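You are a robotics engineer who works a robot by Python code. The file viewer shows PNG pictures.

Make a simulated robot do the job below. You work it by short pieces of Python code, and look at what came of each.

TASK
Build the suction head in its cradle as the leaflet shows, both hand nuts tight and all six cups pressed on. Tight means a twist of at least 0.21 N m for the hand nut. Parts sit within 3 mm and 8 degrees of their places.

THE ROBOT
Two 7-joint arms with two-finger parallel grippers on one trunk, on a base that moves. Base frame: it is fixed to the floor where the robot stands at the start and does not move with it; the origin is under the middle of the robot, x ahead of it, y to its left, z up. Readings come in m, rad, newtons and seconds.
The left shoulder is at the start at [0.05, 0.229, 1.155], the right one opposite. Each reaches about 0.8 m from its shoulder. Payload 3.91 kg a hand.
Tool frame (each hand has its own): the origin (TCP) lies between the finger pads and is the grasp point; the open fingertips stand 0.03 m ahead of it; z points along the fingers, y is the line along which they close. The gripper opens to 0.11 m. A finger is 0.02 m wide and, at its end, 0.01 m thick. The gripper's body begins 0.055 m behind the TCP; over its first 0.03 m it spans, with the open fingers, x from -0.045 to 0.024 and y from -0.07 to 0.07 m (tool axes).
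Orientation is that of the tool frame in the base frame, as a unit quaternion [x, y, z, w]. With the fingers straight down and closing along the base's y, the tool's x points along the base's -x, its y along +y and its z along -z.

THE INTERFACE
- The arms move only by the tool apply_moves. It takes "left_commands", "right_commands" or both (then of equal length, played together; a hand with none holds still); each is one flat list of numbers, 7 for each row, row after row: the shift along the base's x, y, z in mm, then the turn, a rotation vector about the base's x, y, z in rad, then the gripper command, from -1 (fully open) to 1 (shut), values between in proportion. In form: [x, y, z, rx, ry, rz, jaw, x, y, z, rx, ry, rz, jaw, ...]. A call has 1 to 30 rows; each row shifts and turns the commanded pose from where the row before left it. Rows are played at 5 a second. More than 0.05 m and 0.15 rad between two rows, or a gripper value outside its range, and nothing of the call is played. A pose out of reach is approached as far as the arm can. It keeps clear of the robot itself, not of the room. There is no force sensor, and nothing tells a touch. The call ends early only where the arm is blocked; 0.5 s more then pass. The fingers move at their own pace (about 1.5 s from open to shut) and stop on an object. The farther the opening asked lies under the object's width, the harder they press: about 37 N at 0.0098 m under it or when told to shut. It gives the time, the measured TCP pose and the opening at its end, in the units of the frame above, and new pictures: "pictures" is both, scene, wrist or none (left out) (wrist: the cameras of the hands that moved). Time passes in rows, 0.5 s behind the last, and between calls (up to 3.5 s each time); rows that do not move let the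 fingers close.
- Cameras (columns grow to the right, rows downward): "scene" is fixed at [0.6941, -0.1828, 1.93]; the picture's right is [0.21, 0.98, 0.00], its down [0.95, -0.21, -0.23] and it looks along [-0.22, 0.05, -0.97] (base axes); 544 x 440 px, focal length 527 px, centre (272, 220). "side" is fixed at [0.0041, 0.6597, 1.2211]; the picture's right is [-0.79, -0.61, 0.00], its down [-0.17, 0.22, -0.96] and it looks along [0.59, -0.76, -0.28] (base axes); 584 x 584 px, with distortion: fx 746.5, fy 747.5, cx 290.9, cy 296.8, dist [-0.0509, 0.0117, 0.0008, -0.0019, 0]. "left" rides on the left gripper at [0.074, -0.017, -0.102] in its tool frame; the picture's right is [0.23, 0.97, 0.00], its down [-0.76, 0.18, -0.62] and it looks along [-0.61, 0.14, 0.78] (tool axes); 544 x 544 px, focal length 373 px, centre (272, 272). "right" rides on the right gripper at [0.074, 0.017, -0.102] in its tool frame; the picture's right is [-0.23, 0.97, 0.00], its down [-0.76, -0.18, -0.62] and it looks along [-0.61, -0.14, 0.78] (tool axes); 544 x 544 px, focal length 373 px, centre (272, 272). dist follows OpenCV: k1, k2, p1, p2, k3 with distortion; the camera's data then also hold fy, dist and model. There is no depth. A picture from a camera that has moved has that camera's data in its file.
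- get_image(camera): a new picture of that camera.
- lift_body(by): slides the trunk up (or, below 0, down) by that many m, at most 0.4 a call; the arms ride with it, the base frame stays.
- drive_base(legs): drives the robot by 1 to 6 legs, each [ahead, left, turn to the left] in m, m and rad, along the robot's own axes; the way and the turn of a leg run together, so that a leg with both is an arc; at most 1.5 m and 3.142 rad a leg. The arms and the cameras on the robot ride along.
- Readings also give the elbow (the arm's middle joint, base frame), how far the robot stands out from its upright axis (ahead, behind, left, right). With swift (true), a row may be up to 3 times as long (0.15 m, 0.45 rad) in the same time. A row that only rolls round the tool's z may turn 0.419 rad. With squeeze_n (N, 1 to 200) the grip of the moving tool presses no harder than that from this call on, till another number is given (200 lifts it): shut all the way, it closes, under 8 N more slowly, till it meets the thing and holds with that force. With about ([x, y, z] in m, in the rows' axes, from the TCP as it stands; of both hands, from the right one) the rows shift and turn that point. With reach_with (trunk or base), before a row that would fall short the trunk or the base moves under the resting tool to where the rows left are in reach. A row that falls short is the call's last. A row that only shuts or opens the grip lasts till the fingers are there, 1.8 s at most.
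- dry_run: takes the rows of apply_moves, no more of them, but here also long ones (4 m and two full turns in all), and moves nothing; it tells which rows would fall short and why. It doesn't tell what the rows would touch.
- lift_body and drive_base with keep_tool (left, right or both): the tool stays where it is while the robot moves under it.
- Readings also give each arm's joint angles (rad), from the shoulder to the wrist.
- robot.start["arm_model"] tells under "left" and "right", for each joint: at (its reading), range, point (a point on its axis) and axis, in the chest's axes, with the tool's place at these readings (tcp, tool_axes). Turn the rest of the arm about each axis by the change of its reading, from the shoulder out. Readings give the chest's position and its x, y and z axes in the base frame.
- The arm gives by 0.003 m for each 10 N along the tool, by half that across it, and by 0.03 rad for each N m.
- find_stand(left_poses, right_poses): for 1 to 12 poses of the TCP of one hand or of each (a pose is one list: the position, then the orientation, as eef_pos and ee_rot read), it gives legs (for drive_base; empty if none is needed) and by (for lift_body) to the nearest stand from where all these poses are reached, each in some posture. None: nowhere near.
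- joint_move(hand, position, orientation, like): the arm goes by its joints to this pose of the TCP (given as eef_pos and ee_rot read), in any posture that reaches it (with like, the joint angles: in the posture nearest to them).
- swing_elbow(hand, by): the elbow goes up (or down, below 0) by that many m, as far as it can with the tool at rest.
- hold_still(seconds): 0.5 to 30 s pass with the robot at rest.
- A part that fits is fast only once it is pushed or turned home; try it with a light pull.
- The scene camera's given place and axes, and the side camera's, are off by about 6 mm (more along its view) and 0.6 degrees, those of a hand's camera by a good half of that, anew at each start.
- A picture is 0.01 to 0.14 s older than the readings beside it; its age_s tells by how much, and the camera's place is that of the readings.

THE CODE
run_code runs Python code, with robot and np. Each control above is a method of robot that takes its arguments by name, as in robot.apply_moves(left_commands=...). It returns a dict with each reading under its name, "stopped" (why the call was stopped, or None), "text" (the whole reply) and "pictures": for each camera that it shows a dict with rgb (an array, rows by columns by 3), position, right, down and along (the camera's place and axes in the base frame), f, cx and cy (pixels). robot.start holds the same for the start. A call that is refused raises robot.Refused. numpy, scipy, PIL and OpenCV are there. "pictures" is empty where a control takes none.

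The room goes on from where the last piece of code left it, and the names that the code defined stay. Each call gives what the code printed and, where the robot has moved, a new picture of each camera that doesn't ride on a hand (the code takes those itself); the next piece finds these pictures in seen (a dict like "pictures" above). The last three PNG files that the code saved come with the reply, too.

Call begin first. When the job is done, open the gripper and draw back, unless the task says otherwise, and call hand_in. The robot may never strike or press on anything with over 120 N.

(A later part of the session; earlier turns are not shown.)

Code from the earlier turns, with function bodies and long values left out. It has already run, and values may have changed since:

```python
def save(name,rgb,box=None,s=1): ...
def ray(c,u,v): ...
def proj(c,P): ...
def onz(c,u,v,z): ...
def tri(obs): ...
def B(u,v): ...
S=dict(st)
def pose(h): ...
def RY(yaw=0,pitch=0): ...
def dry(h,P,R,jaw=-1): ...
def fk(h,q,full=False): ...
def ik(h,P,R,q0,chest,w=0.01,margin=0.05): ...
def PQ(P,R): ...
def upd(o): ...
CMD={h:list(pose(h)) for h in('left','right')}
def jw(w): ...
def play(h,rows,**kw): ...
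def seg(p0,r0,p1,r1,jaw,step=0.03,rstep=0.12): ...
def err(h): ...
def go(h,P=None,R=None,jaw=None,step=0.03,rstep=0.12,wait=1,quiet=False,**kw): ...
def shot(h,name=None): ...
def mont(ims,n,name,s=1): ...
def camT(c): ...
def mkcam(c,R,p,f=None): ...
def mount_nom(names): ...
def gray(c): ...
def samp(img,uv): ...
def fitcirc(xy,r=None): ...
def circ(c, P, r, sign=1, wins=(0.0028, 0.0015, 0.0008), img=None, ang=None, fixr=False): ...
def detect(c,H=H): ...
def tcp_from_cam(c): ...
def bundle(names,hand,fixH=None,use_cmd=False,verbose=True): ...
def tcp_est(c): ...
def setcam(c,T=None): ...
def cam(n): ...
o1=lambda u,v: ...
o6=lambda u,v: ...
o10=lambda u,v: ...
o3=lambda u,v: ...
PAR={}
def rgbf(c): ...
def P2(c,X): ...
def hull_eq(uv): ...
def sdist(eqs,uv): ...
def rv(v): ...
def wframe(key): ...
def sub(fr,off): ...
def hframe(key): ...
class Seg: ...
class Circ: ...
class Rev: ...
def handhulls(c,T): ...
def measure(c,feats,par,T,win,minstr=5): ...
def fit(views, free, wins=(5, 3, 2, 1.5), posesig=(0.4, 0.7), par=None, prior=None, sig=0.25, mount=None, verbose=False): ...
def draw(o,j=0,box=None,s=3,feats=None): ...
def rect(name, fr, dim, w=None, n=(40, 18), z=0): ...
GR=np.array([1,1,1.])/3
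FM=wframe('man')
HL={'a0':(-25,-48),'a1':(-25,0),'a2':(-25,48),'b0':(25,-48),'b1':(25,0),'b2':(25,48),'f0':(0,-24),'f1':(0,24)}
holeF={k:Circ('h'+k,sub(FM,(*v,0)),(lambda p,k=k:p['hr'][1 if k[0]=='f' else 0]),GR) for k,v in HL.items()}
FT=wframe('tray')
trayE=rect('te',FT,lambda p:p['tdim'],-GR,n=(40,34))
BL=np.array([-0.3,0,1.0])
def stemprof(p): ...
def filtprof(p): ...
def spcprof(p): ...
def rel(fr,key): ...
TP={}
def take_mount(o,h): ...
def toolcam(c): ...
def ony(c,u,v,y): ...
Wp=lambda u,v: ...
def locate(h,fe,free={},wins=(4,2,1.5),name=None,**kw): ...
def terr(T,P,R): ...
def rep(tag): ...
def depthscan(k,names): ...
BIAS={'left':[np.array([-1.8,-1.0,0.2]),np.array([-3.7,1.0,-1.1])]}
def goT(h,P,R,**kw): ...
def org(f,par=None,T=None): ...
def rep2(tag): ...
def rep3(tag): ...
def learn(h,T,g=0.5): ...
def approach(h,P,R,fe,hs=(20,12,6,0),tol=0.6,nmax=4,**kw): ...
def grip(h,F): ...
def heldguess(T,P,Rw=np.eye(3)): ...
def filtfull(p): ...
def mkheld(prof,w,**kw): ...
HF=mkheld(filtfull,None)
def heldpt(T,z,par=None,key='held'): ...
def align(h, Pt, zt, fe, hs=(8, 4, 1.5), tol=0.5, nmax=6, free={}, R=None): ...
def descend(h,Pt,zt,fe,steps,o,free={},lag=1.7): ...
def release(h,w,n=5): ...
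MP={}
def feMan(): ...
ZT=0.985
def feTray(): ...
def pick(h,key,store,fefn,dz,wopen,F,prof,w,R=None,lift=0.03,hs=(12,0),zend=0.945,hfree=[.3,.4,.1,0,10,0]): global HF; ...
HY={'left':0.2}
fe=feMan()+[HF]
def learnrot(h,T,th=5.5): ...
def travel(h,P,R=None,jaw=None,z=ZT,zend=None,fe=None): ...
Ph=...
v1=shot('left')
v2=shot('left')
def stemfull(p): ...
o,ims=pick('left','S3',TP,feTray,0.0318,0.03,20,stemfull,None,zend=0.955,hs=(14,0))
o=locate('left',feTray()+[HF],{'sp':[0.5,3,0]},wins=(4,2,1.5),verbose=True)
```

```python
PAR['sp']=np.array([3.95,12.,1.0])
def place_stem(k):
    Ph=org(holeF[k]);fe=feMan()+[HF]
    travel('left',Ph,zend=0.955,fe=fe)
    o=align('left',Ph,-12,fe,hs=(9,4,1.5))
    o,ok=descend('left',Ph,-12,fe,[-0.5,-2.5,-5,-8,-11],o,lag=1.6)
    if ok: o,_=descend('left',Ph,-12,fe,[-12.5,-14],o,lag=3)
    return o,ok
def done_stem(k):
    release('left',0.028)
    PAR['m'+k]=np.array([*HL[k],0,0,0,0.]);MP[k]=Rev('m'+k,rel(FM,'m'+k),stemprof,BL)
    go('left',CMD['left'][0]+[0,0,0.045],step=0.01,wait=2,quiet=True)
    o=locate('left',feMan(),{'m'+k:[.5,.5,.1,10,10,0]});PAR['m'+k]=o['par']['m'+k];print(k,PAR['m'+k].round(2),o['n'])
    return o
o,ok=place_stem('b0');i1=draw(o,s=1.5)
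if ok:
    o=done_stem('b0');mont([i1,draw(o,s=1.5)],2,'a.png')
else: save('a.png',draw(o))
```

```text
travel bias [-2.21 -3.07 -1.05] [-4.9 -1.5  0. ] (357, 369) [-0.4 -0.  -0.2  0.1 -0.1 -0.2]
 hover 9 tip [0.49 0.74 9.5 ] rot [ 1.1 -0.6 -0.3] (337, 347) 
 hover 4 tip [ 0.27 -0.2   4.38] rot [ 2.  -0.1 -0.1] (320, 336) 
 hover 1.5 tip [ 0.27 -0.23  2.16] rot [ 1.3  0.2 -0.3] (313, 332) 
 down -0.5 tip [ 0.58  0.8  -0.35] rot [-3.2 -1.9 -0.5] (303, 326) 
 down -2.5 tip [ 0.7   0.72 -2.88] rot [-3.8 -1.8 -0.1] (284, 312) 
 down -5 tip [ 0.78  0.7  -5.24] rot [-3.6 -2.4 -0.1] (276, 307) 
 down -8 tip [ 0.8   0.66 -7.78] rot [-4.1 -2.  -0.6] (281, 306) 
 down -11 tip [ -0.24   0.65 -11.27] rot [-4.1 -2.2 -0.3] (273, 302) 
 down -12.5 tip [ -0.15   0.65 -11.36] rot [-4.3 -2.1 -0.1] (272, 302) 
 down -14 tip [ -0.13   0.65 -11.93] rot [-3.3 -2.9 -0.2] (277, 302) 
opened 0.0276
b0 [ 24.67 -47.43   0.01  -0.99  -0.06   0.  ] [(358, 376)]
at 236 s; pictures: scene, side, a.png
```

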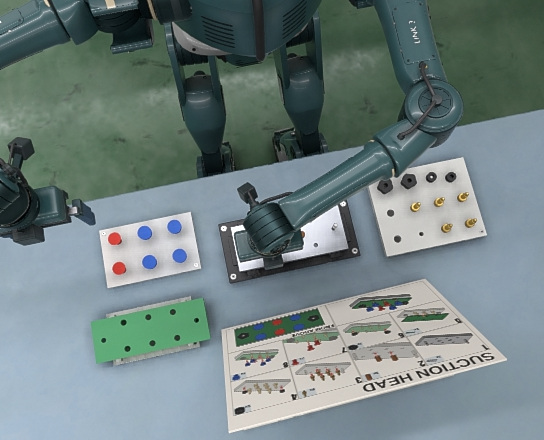

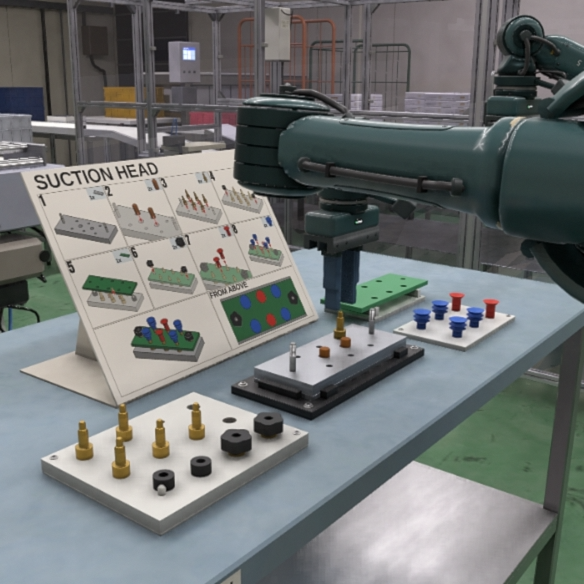

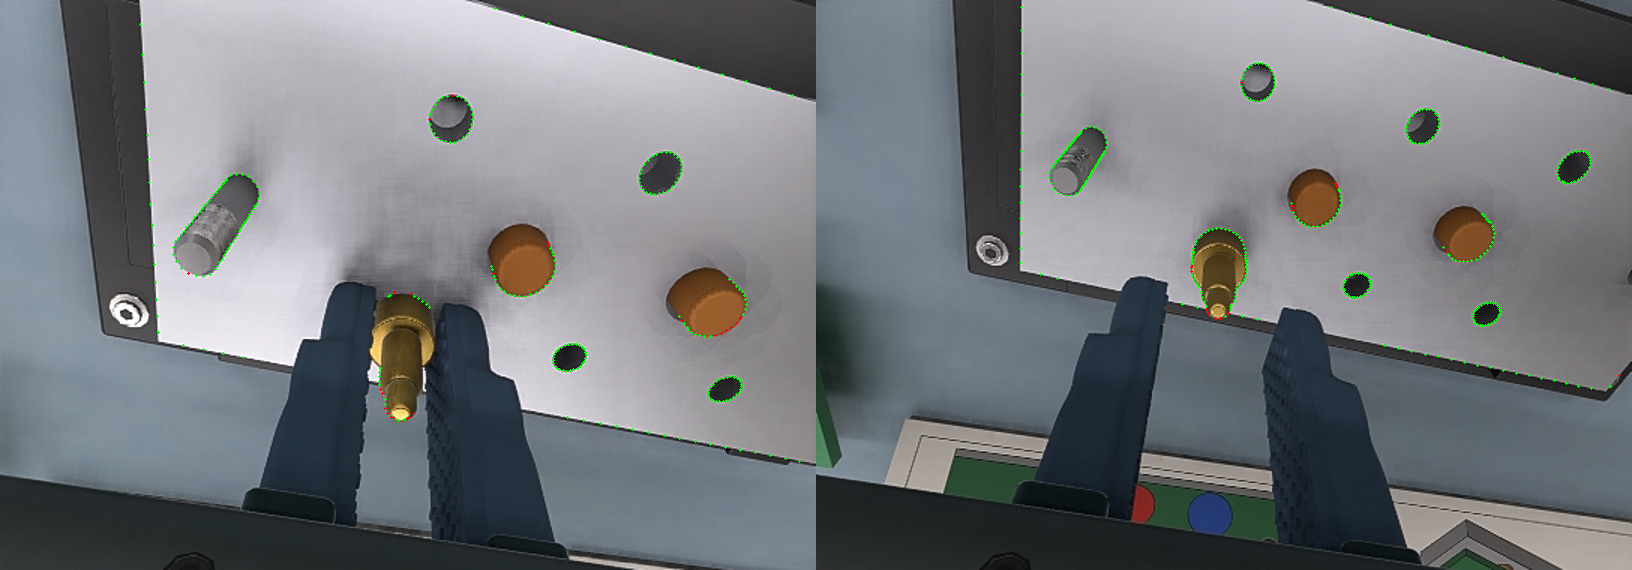

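```python
def center(h,Pt,zt,fe,o,tol=0.45,n=6,free={}):
    for i in range(n):
        e=(heldpt(o['T'][0],zt,o['par'])-np.array(Pt))*1000
        if np.abs(e[:2]).max()<tol: break
        d=-np.where(np.abs(e[:2])>tol,np.sign(e[:2])*np.clip(np.abs(e[:2]),0.4,1.5)*0.8,0)
        go(h,CMD[h][0]+[d[0]*1e-3,d[1]*1e-3,0],wait=2,quiet=True);BIAS[h][0][:2]-=d
        o=locate(h,fe,free);print(' centre',((heldpt(o['T'][0],zt,o['par'])-np.array(Pt))*1000).round(2))
    return o
def place_stem(k):
    Ph=org(holeF[k]);fe=feMan()+[HF]
    travel('left',Ph,zend=0.955,fe=fe)
    o=align('left',Ph,-12,fe,hs=(9,4,1.5),tol=0.55)
    o,ok=descend('left',Ph,-12,fe,[-0.5,-2.5,-6,-10.5],o,lag=1.6)
    if ok:
        o=center('left',Ph,-12,fe,o,tol=0.52,n=4)
        o,_=descend('left',Ph,-12,fe,[-14],o,lag=4)
    return o,ok
out=[]
for s_,k in(('S4','b1'),('S5','b2')):
    o,ims=pick('left',s_,TP,feTray,0.0318,0.03,20,stemfull,None,zend=0.955,hs=(14,0))
    assert 0.014<S['left_gripper_width']<0.017
    o,ok=place_stem(k)
    if not ok: out.append(draw(o,s=1.5));break
    o=done_stem(k);out.append(draw(o,s=1.5))
mont(out,2,'a.png')
```

```text
travel bias [-1.33 -2.8  -0.15] [-4.9 -1.5  0. ] (307, 328) [ 0.   0.2  0.4  0.2 -0.2  0.4]
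 dz 14 err [-0.07 -0.89  0.64] [ 2.1 -2.4  0. ] (275, 321)
 dz 0 err [-0.93 -0.81  0.3 ] [ 2.1 -1.8 -0.4] (256, 313)
 dz 0 err [ 0.32 -0.    0.29] [ 1.7 -1.8  0. ] (265, 312)
width 0.0158
guess [ -0.33   0.05 -32.03  -1.84   1.6    0.36]
held [ -0.24   0.15 -32.04   0.   -13.28   0.36] [0.08 0.05 0.1  0.   3.57 0.  ] width 0.0158
travel bias [-2.39 -3.36  0.3 ] [-4.9 -1.5  0. ] (435, 469) [ 0.7  0.5 -0.7  0.3 -0.  -0.2]
 hover 9 tip [0.29 0.79 8.97] rot [ 2.  -1.5  0.1] (397, 431) 
 hover 4 tip [-0.01 -0.35  4.94] rot [ 1.6 -2.   0.3] (381, 417) 
 hover 1.5 tip [ 0.05 -0.26  0.95] rot [ 1.6 -2.4  0.2] (365, 401) 
 down -0.5 tip [ 0.04 -0.28 -0.31] rot [-2.6 -3.3  0.3] (358, 391) 
 down -2.5 tip [ 0.18  0.59 -2.52] rot [-3.1 -2.8  0.2] (348, 383) 
 down -6 tip [ 0.25  0.57 -6.47] rot [-3.1 -3.   0.4] (330, 367) 
 down -10.5 tip [  0.84   0.53 -10.47] rot [-2.9 -4.   0.1] (327, 357) 
 centre [ -0.26  -0.12 -10.89]
 down -14 tip [  0.71  -0.44 -12.05] rot [-2.9 -4.6  0.5] (330, 352) 
opened 0.028
b1 [25.34 -0.46  0.02 -2.96  4.11  0.  ] [(445, 485)]
travel bias [-2.56 -2.39 -0.42] [-4.9 -1.5  0. ] (181, 197) [-0.4  0.1  0.2  0.1  0.1 -0.1]
 dz 14 err [ 0.19  0.7  -0.13] [ 2.7  3.3 -0. ] (161, 195)
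 dz 0 err [-0.14 -0.21  0.49] [ 1.7  2.  -0.9] (164, 193)
width 0.0158
guess [  0.18   0.18 -32.23  -1.65  -2.11   1.1 ]
held [  0.25   0.19 -32.23   0.   -12.58   1.1 ] [0.08 0.05 0.1  0.   4.41 0.  ] width 0.0158
travel bias [-3.4  -1.52 -0.7 ] [-4.9 -1.5  0. ] (374, 413) [ 0.4  0.  -0.  -0.1  0.1  0.6]
 hover 9 tip [ 0.26 -0.26  9.64] rot [ 2.5  1.6 -0.2] (356, 389) 
 hover 4 tip [ 0.48 -0.38  3.76] rot [ 1.7  3.  -0.1] (344, 374) 
 hover 1.5 tip [ 0.48 -0.41  1.09] rot [2.7 1.8 0.3] (334, 365) 
 down -0.5 tip [ 0.44 -0.44 -0.55] rot [-2.2  1.3  0.2] (329, 360) 
 down -2.5 tip [ 0.57  0.47 -2.8 ] rot [-3.   2.1  0. ] (313, 346) 
 down -6 tip [ 0.67  0.55 -6.33] rot [-2.9  0.5  0. ] (301, 340) 
 down -10.5 tip [  0.84   0.37 -10.33] rot [-2.8  0.9  0. ] (306, 338) 
 centre [ -0.15   0.62 -10.58]
 centre [ 0.64 -0.53 -9.72]
 centre [-0.29 -0.38 -9.79]
 down -14 tip [ -0.21  -0.22 -11.99] rot [-2.7 -0.   0.2] (311, 339) 
opened 0.0278
b2 [24.61 47.71  0.   -1.8   0.62  0.  ] [(390, 425)]
at 290 s; pictures: scene, side, a.png
```

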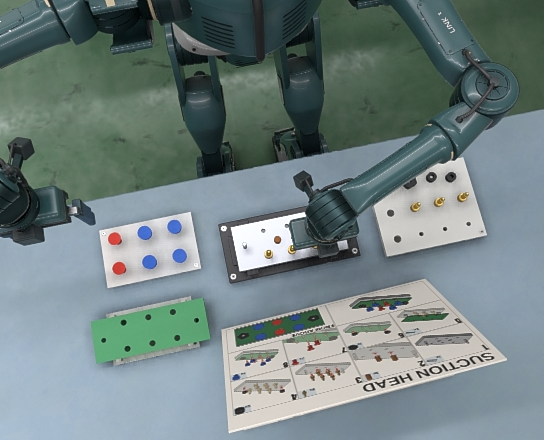

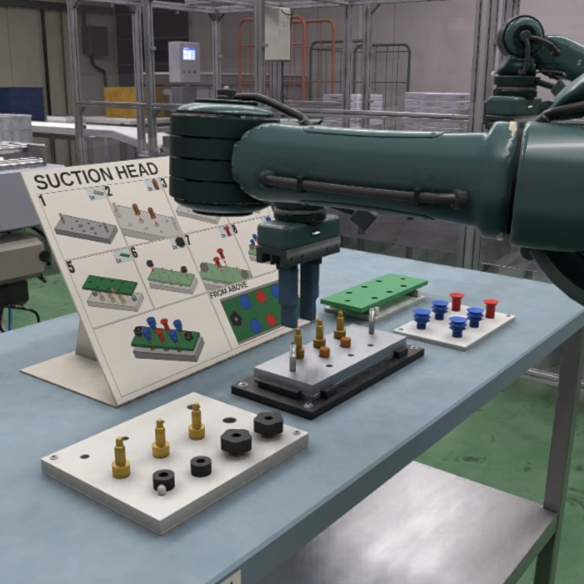

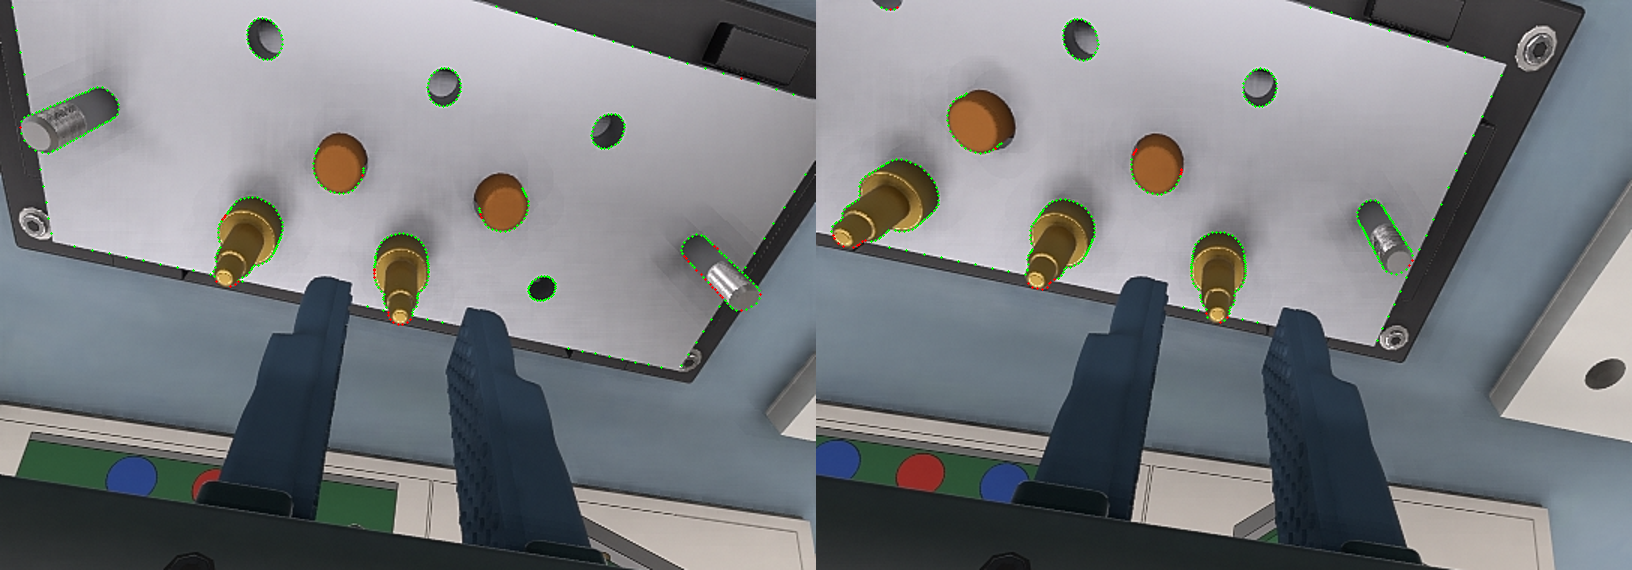

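```python
out=[]
for s_,k in(('S0','a0'),('S1','a1'),('S2','a2')):
    o,ims=pick('left',s_,TP,feTray,0.0318,0.03,20,stemfull,None,zend=0.955,hs=(14,0),hfree=[.1,.3,.1,0,1,0])
    assert 0.014<S['left_gripper_width']<0.017
    o,ok=place_stem(k)
    if not ok: out.append(draw(o,s=1.5));break
    o=done_stem(k);out.append(draw(o,s=1.5))
mont(out,2,'a.png')
```

```text
travel bias [-1.97 -2.26 -1.19] [-4.9 -1.5  0. ] (406, 417) [-0.7  0.1  0.5  0.5  0.2 -0.2]
 dz 14 err [-0.44 -0.65  0.34] [ 1.6  1.7 -0.4] (347, 359)
 dz 0 err [0.73 0.18 0.56] [ 2.4  2.2 -0.7] (303, 316)
 dz 0 err [ 0.07 -0.28 -0.32] [2.3 1.9 0. ] (295, 313)
width 0.0157
guess [  0.02   0.23 -31.67  -1.86  -2.11   0.63]
held [  0.07   0.25 -31.66   0.    -2.22   0.63] [0.06 0.04 0.08 0.   0.95 0.  ] width 0.0157
travel bias [-2.84 -2.91 -0.61] [-4.9 -1.5  0. ] (390, 414) [ 0.2  0.  -0.5 -0.3  0.1 -0.1]
 hover 9 tip [-0.09 -0.32  8.58] rot [ 1.8  1.2 -1.1] (361, 390) 
 hover 4 tip [-0.01 -0.3   4.39] rot [ 2.1  1.9 -0.5] (350, 385) 
 hover 1.5 tip [-0.04 -0.35  1.25] rot [ 1.9  2.1 -0.3] (340, 374) 
 down -0.5 tip [ 0.04 -0.36 -0.18] rot [-2.7  1.2 -0.3] (324, 362) 
 down -2.5 tip [ 0.01 -0.37 -2.81] rot [-2.6  1.  -0.6] (316, 355) 
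 down -6 tip [ 0.12  0.54 -5.42] rot [-2.4  1.  -0.7] (316, 351) 
 down -10.5 tip [  0.35   0.69 -10.77] rot [-3.1  0.4 -0.3] (310, 328) 
 centre [  0.28   0.67 -10.56]
 centre [  0.05  -0.37 -10.64]
 down -14 tip [  0.02  -0.3  -11.94] rot [-3.6  0.2 -0.8] (292, 316) 
opened 0.0277
a0 [-25.05 -48.38   0.     0.45  -0.08   0.  ] [(406, 427)]
travel bias [-1.94 -4.43 -0.3 ] [-4.9 -1.5  0. ] (325, 332) [ 0.1 -0.2 -0.4 -0.3 -0.  -0.3]
 dz 14 err [-1.05  0.95 -1.54] [ 2.1 -0.8  0.2] (270, 288)
 dz 0 err [-0.56  0.13 -0.27] [ 2.4 -1.2  0.2] (238, 258)
width 0.0158
guess [  0.44   0.12 -31.28  -2.36   1.14   0.06]
held [  0.47   0.18 -31.27   0.     1.11   0.06] [0.07 0.05 0.08 0.   0.96 0.  ] width 0.0158
travel bias [-2.8  -3.02 -0.97] [-4.9 -1.5  0. ] (407, 432) [ 0.6 -0.1 -0.3 -0.1 -0.3  0.1]
 hover 9 tip [ 0.13 -0.48  9.36] rot [-0.1 -2.1 -0.1] (386, 406) 
 hover 4 tip [ 0.17 -0.63  4.34] rot [-0.1 -2.4  0.1] (375, 399) 
 hover 1.5 tip [0.9  0.14 1.88] rot [ 0.5 -2.8 -0.2] (366, 391) 
 hover 1.5 tip [0.87 0.33 1.81] rot [ 0.4 -2.5  0.1] (370, 389) 
 hover 1.5 tip [-0.27 -0.39  1.86] rot [-0.  -2.5 -0.1] (370, 393) 
 down -0.5 tip [ 0.07  0.63 -1.32] rot [-4.5 -3.8  0. ] (356, 374) 
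 down -2.5 tip [ 0.08  0.67 -3.43] rot [-4.5 -4.   0.1] (353, 369) 
 down -6 tip [-0.53  0.04 -7.25] rot [-4.4 -4.7 -0.2] (338, 356) 
 down -10.5 tip [ -0.54   0.2  -11.16] rot [-4.9 -4.   0.2] (328, 344) 
 centre [ -0.55   0.14 -10.97]
 centre [  0.45  -0.05 -10.95]
 down -14 tip [  0.41  -0.21 -13.76] rot [-5.1 -4.  -0.2] (318, 335) 
opened 0.0279
a1 [-25.   0.   0.   0.   0.   0.] [(365, 393)]
travel bias [-1.88 -3.71 -0.66] [-4.9 -1.5  0. ] (193, 195) [-0.1 -0.1 -0.  -0.1 -0.1 -0.2]
 dz 14 err [-0.42  0.    0.46] [ 1.4  4.2 -0.4] (192, 204)
 dz 0 err [-1.33  0.12  0.09] [ 2.3  3.7 -0. ] (175, 187)
 dz 0 err [0.21 0.55 0.13] [3.  4.4 0.2] (168, 181)
width 0.0156
guess [ -0.07  -0.54 -31.9   -2.99  -4.61   0.12]
held [ -0.03   0.31 -31.88   0.    -4.69   0.12] [0.06 0.04 0.08 0.   0.95 0.  ] width 0.0156
travel bias [-2.73 -2.98 -1.08] [-4.9 -1.5  0. ] (343, 356) [ 0.6  0.2 -0.4 -0.   0.1  0. ]
 hover 9 tip [0.4  0.27 8.87] rot [2.1 5.  1. ] (316, 330) 
 hover 4 tip [ 0.22 -0.14  4.31] rot [1.9 3.7 0.7] (297, 315) 
 hover 1.5 tip [-0.01 -1.01  1.01] rot [1.6 5.  0.6] (280, 299) 
 hover 1.5 tip [-0.78  0.04  0.95] rot [2.2 3.1 0.7] (267, 289) 
 hover 1.5 tip [ 0.25 -0.11  1.84] rot [1.9 4.2 0.6] (287, 311) 
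 down -0.5 tip [-0.63  0.11 -0.5 ] rot [-2.9  2.5  0.6] (271, 286) 
 down -2.5 tip [-0.44  0.88 -1.6 ] rot [-3.   2.2 -0.2] (251, 276) 
 down -6 tip [-0.34  0.85 -5.54] rot [-3.1  2.1  0.5] (234, 257) 
 down -10.5 tip [ 0.49  0.67 -9.78] rot [-2.2  2.3  0.7] (223, 239) 
 centre [  0.34  -0.31 -10.14]
 down -14 tip [  0.39  -0.35 -11.84] rot [-2.7  1.3  0.3] (218, 233) 
opened 0.0277
a2 [-24.66  47.44   0.02  -2.17   1.95   0.  ] [(370, 386)]
at 372 s; pictures: scene, side, a.png
```

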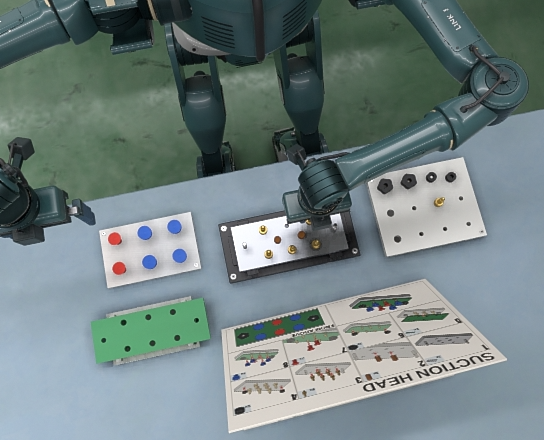

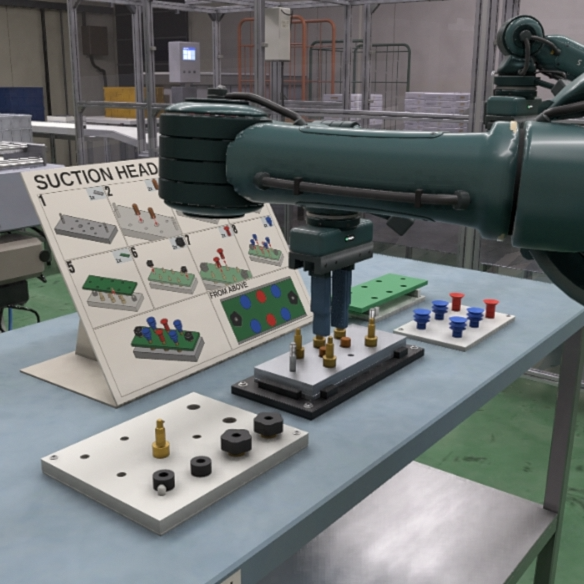

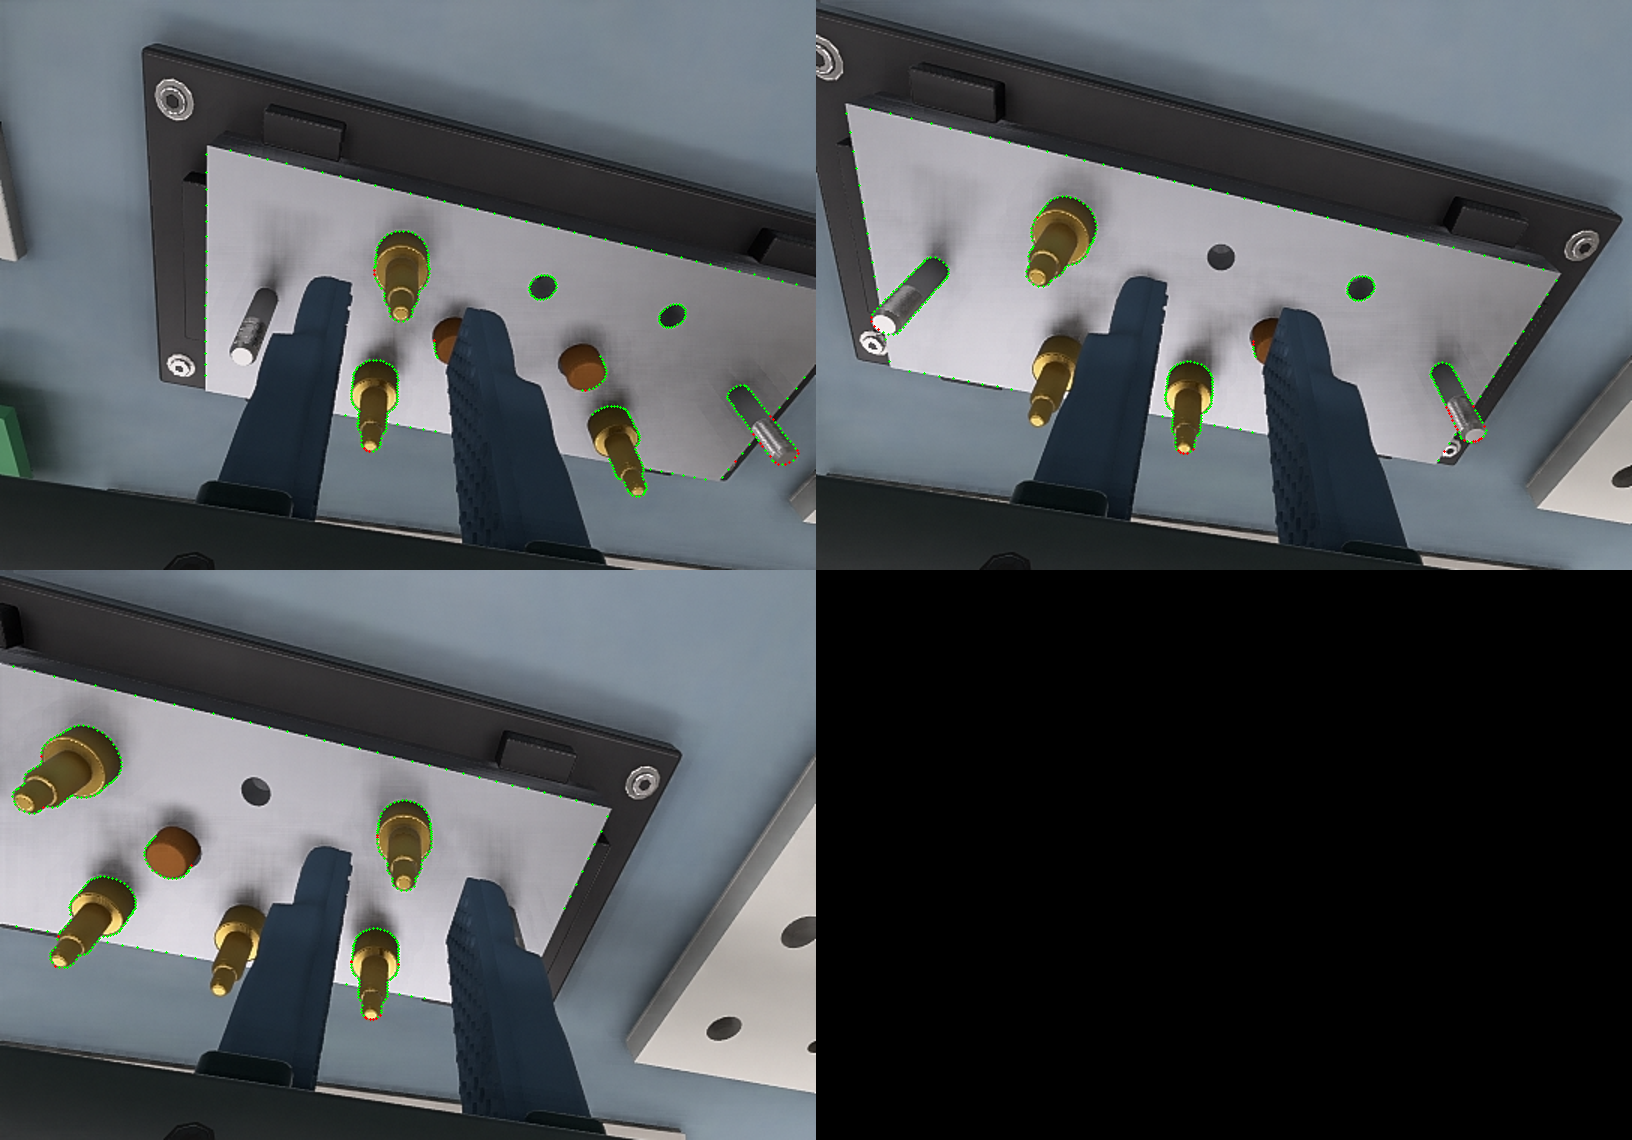

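```python
del MP['a1']
TP['S1']=Rev('S1',rel(FT,'S1'),stemprof,BL)
travel('left',[0.49,0.20],jaw=jw(0.07))
go('left',wait=3,quiet=True)
o=locate('left',feTray(),{'S1':[1,1,1,30,30,0]},wins=(6,4,2,1.5),verbose=True)
save('a.png',draw(o));save('b.png',robot.get_image(camera='side')['pictures']['side']['rgb'],(30,290,440,540),4)
```

```text
S1 [-0.16 24.92  0.36  1.5  -4.51  0.  ] sd [0.26 0.11 0.7  3.67 5.73 0.  ]
0 (276, 280) 0.104 [-0.94 -0.38 -0.09 -0.54  0.54 -0.16]
at 376 s; pictures: scene, side, a.png, b.png
```

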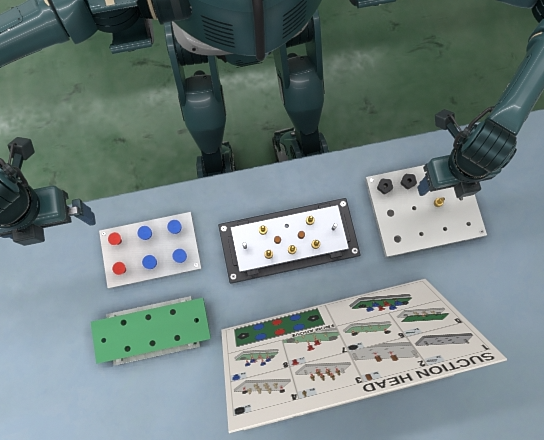

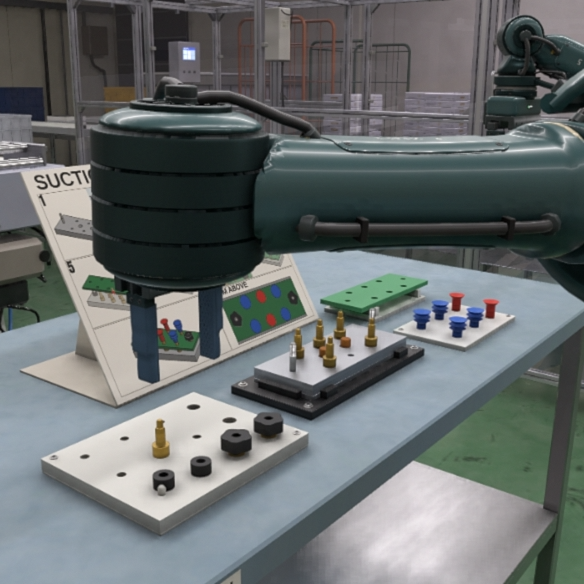

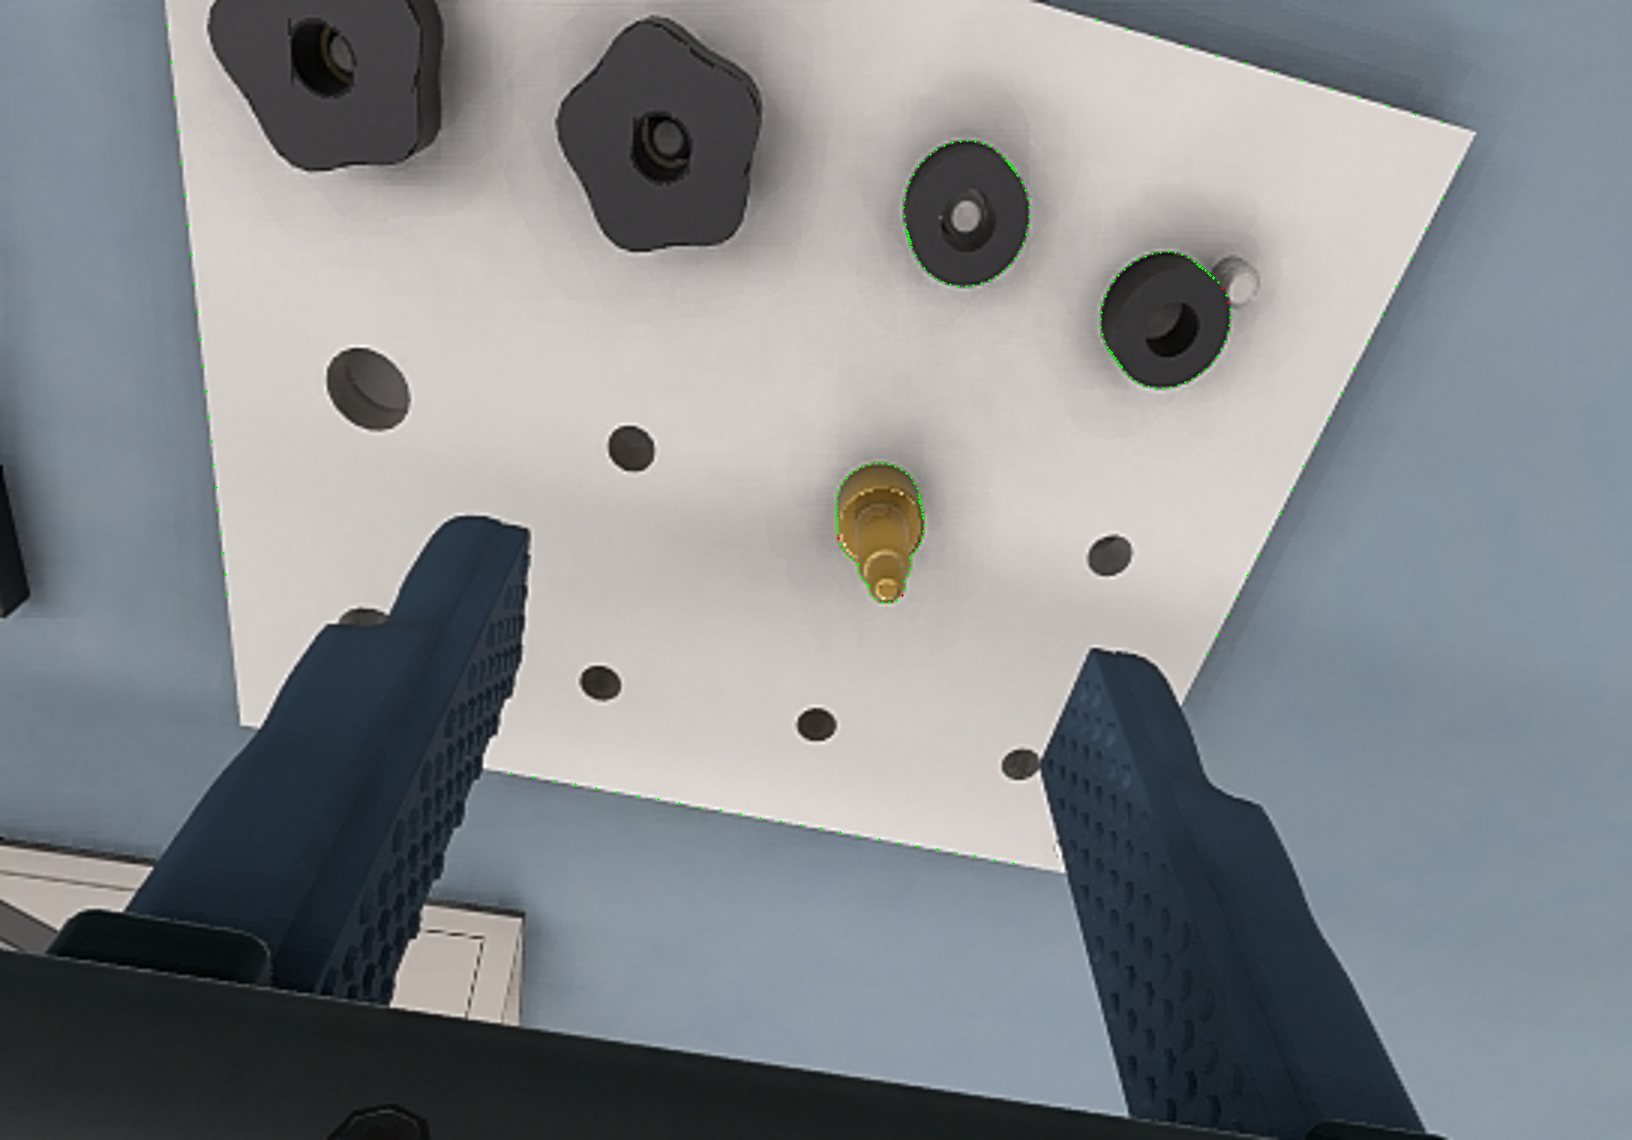

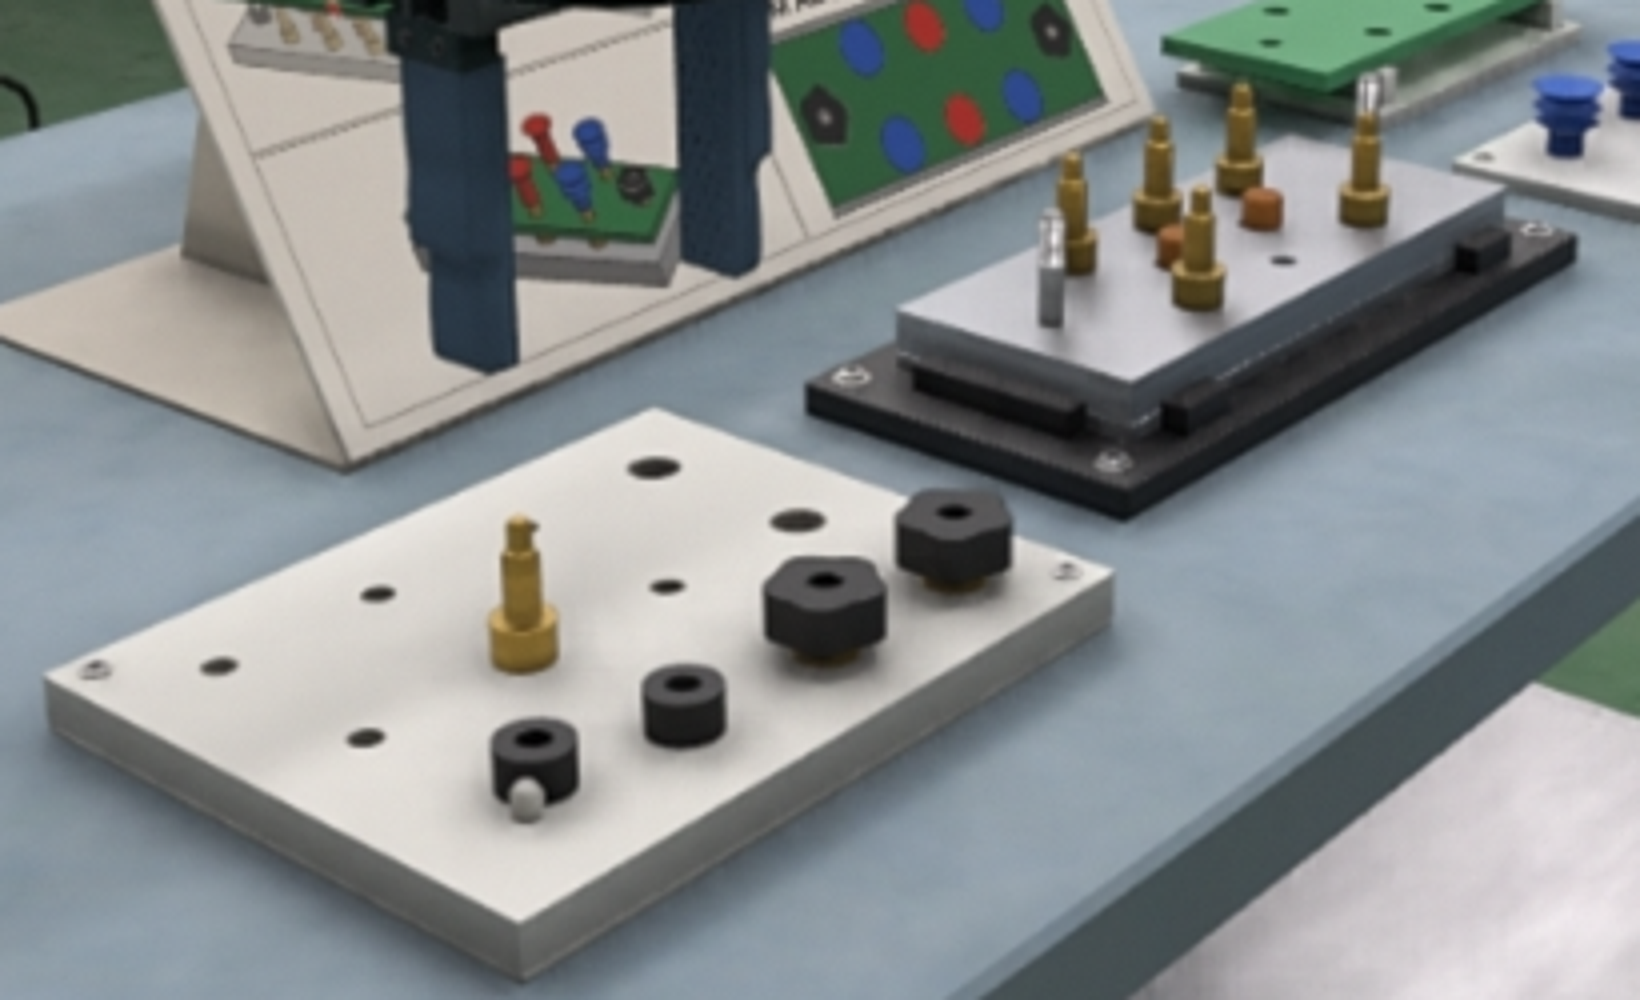

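```python
HOLD={'left':None,'right':None}
_play=play
def play(h,rows,**kw):
    o=_play(h,rows,**kw)
    if HOLD[h] is not None and rows[-1][6]>0.99 and abs(S[h+'_gripper_width']-HOLD[h])>0.0025:
        w=HOLD[h];HOLD[h]=None;raise RuntimeError('grip changed from %.4f to %.4f at %s'%(w,S[h+'_gripper_width'],CMD[h][0]))
    return o
def grip(h,F):
    HOLD[h]=None;o=play(h,[[0]*6+[1.0]]*5,squeeze_n=F);HOLD[h]=S[h+'_gripper_width'];print('width',HOLD[h]);return o
def release(h,w,n=5):
    HOLD[h]=None;play(h,[[0]*6+[jw(w)]]*n);print('opened',S[h+'_gripper_width'])
PAR['th']=np.array([4.5,7.55])
trayH={}
for i in range(6): trayH['S%d'%i]=Circ('tS%d'%i,sub(FT,(55*(i//3),-25+50*(i%3),0)),lambda p:p['th'][0],GR)
for i in range(2): trayH['F%d'%i]=Circ('tF%d'%i,sub(FT,(55*i,-75,0)),lambda p:p['th'][1],GR)
def feTray(): return trayE+list(TP.values())+[v for k,v in trayH.items() if k not in TP]
o=locate('left',feTray(),{'th':0.5},verbose=True);PAR['th']=o['par']['th']
o,ims=pick('left','S1',TP,feTray,0.0318,0.03,30,stemfull,None,zend=0.955,hs=(14,0),hfree=[.1,.3,.1,0,1,0])
o,ok=place_stem('a1');ims.append(draw(o,box=(190,130,350,330),s=4))
mont(ims,3,'a.png')
if ok:
    o=done_stem('a1');save('b.png',draw(o))
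```

```text
th [4.55 7.66] sd [0.03 0.05]
0 (429, 433) 0.102 [-0.92 -0.35 -0.1  -0.56  0.55 -0.05]
travel bias [-4.4  -2.27 -0.48] [-4.9 -1.5  0. ] (388, 394) [-0.   0.1  0.4 -0.8 -0.3 -0.7]
 dz 14 err [ 2.07  0.22 -0.43] [-0.4  1.3  0.9] (358, 371)
 dz 0 err [ 1.07 -0.52  0.73] [-0.2 -0.2  1.3] (314, 336)
 dz 0 err [ 0.04 -0.4  -0.31] [ 0.2 -0.9  1. ] (316, 333)
width 0.0157
guess [ -0.02   0.34 -31.42  -0.07   0.78  -1.16]
held [ -0.01   0.15 -31.42   0.     0.7   -1.16] [0.07 0.05 0.08 0.   0.95 0.  ] width 0.0157
travel bias [-2.74 -1.8  -1.11] [-4.9 -1.5  0. ] (451, 477) [-0.7  0.3  0.6 -0.7 -0.  -0.6]
 hover 9 tip [-0.01 -0.64  9.19] rot [-0.1 -0.   1.2] (435, 459) 
 hover 4 tip [0.13 0.25 3.84] rot [-0.7  0.9  0.9] (423, 449) 
 hover 1.5 tip [0.2  0.27 1.46] rot [-0.3 -0.   1.3] (415, 445) 
 down -0.5 tip [ 0.2   0.19 -0.65] rot [-5.6 -1.3  1. ] (402, 435) 
 down -2.5 tip [ 0.3   0.17 -2.19] rot [-5.1 -1.7  1.2] (398, 421) 
 down -6 tip [ 0.35  0.11 -5.72] rot [-5.  -1.7  1.2] (386, 406) 
 down -10.5 tip [  0.28   0.09 -10.04] rot [-4.6 -1.3  1.5] (372, 390) 
 down -14 tip [  0.17   0.09 -12.05] rot [-4.7 -2.3  1.3] (363, 383) 
opened 0.0275
a1 [-24.94   0.06   0.02   0.31   1.82   0.  ] [(469, 499)]
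at 399 s; pictures: scene, side, a.png, b.png
```

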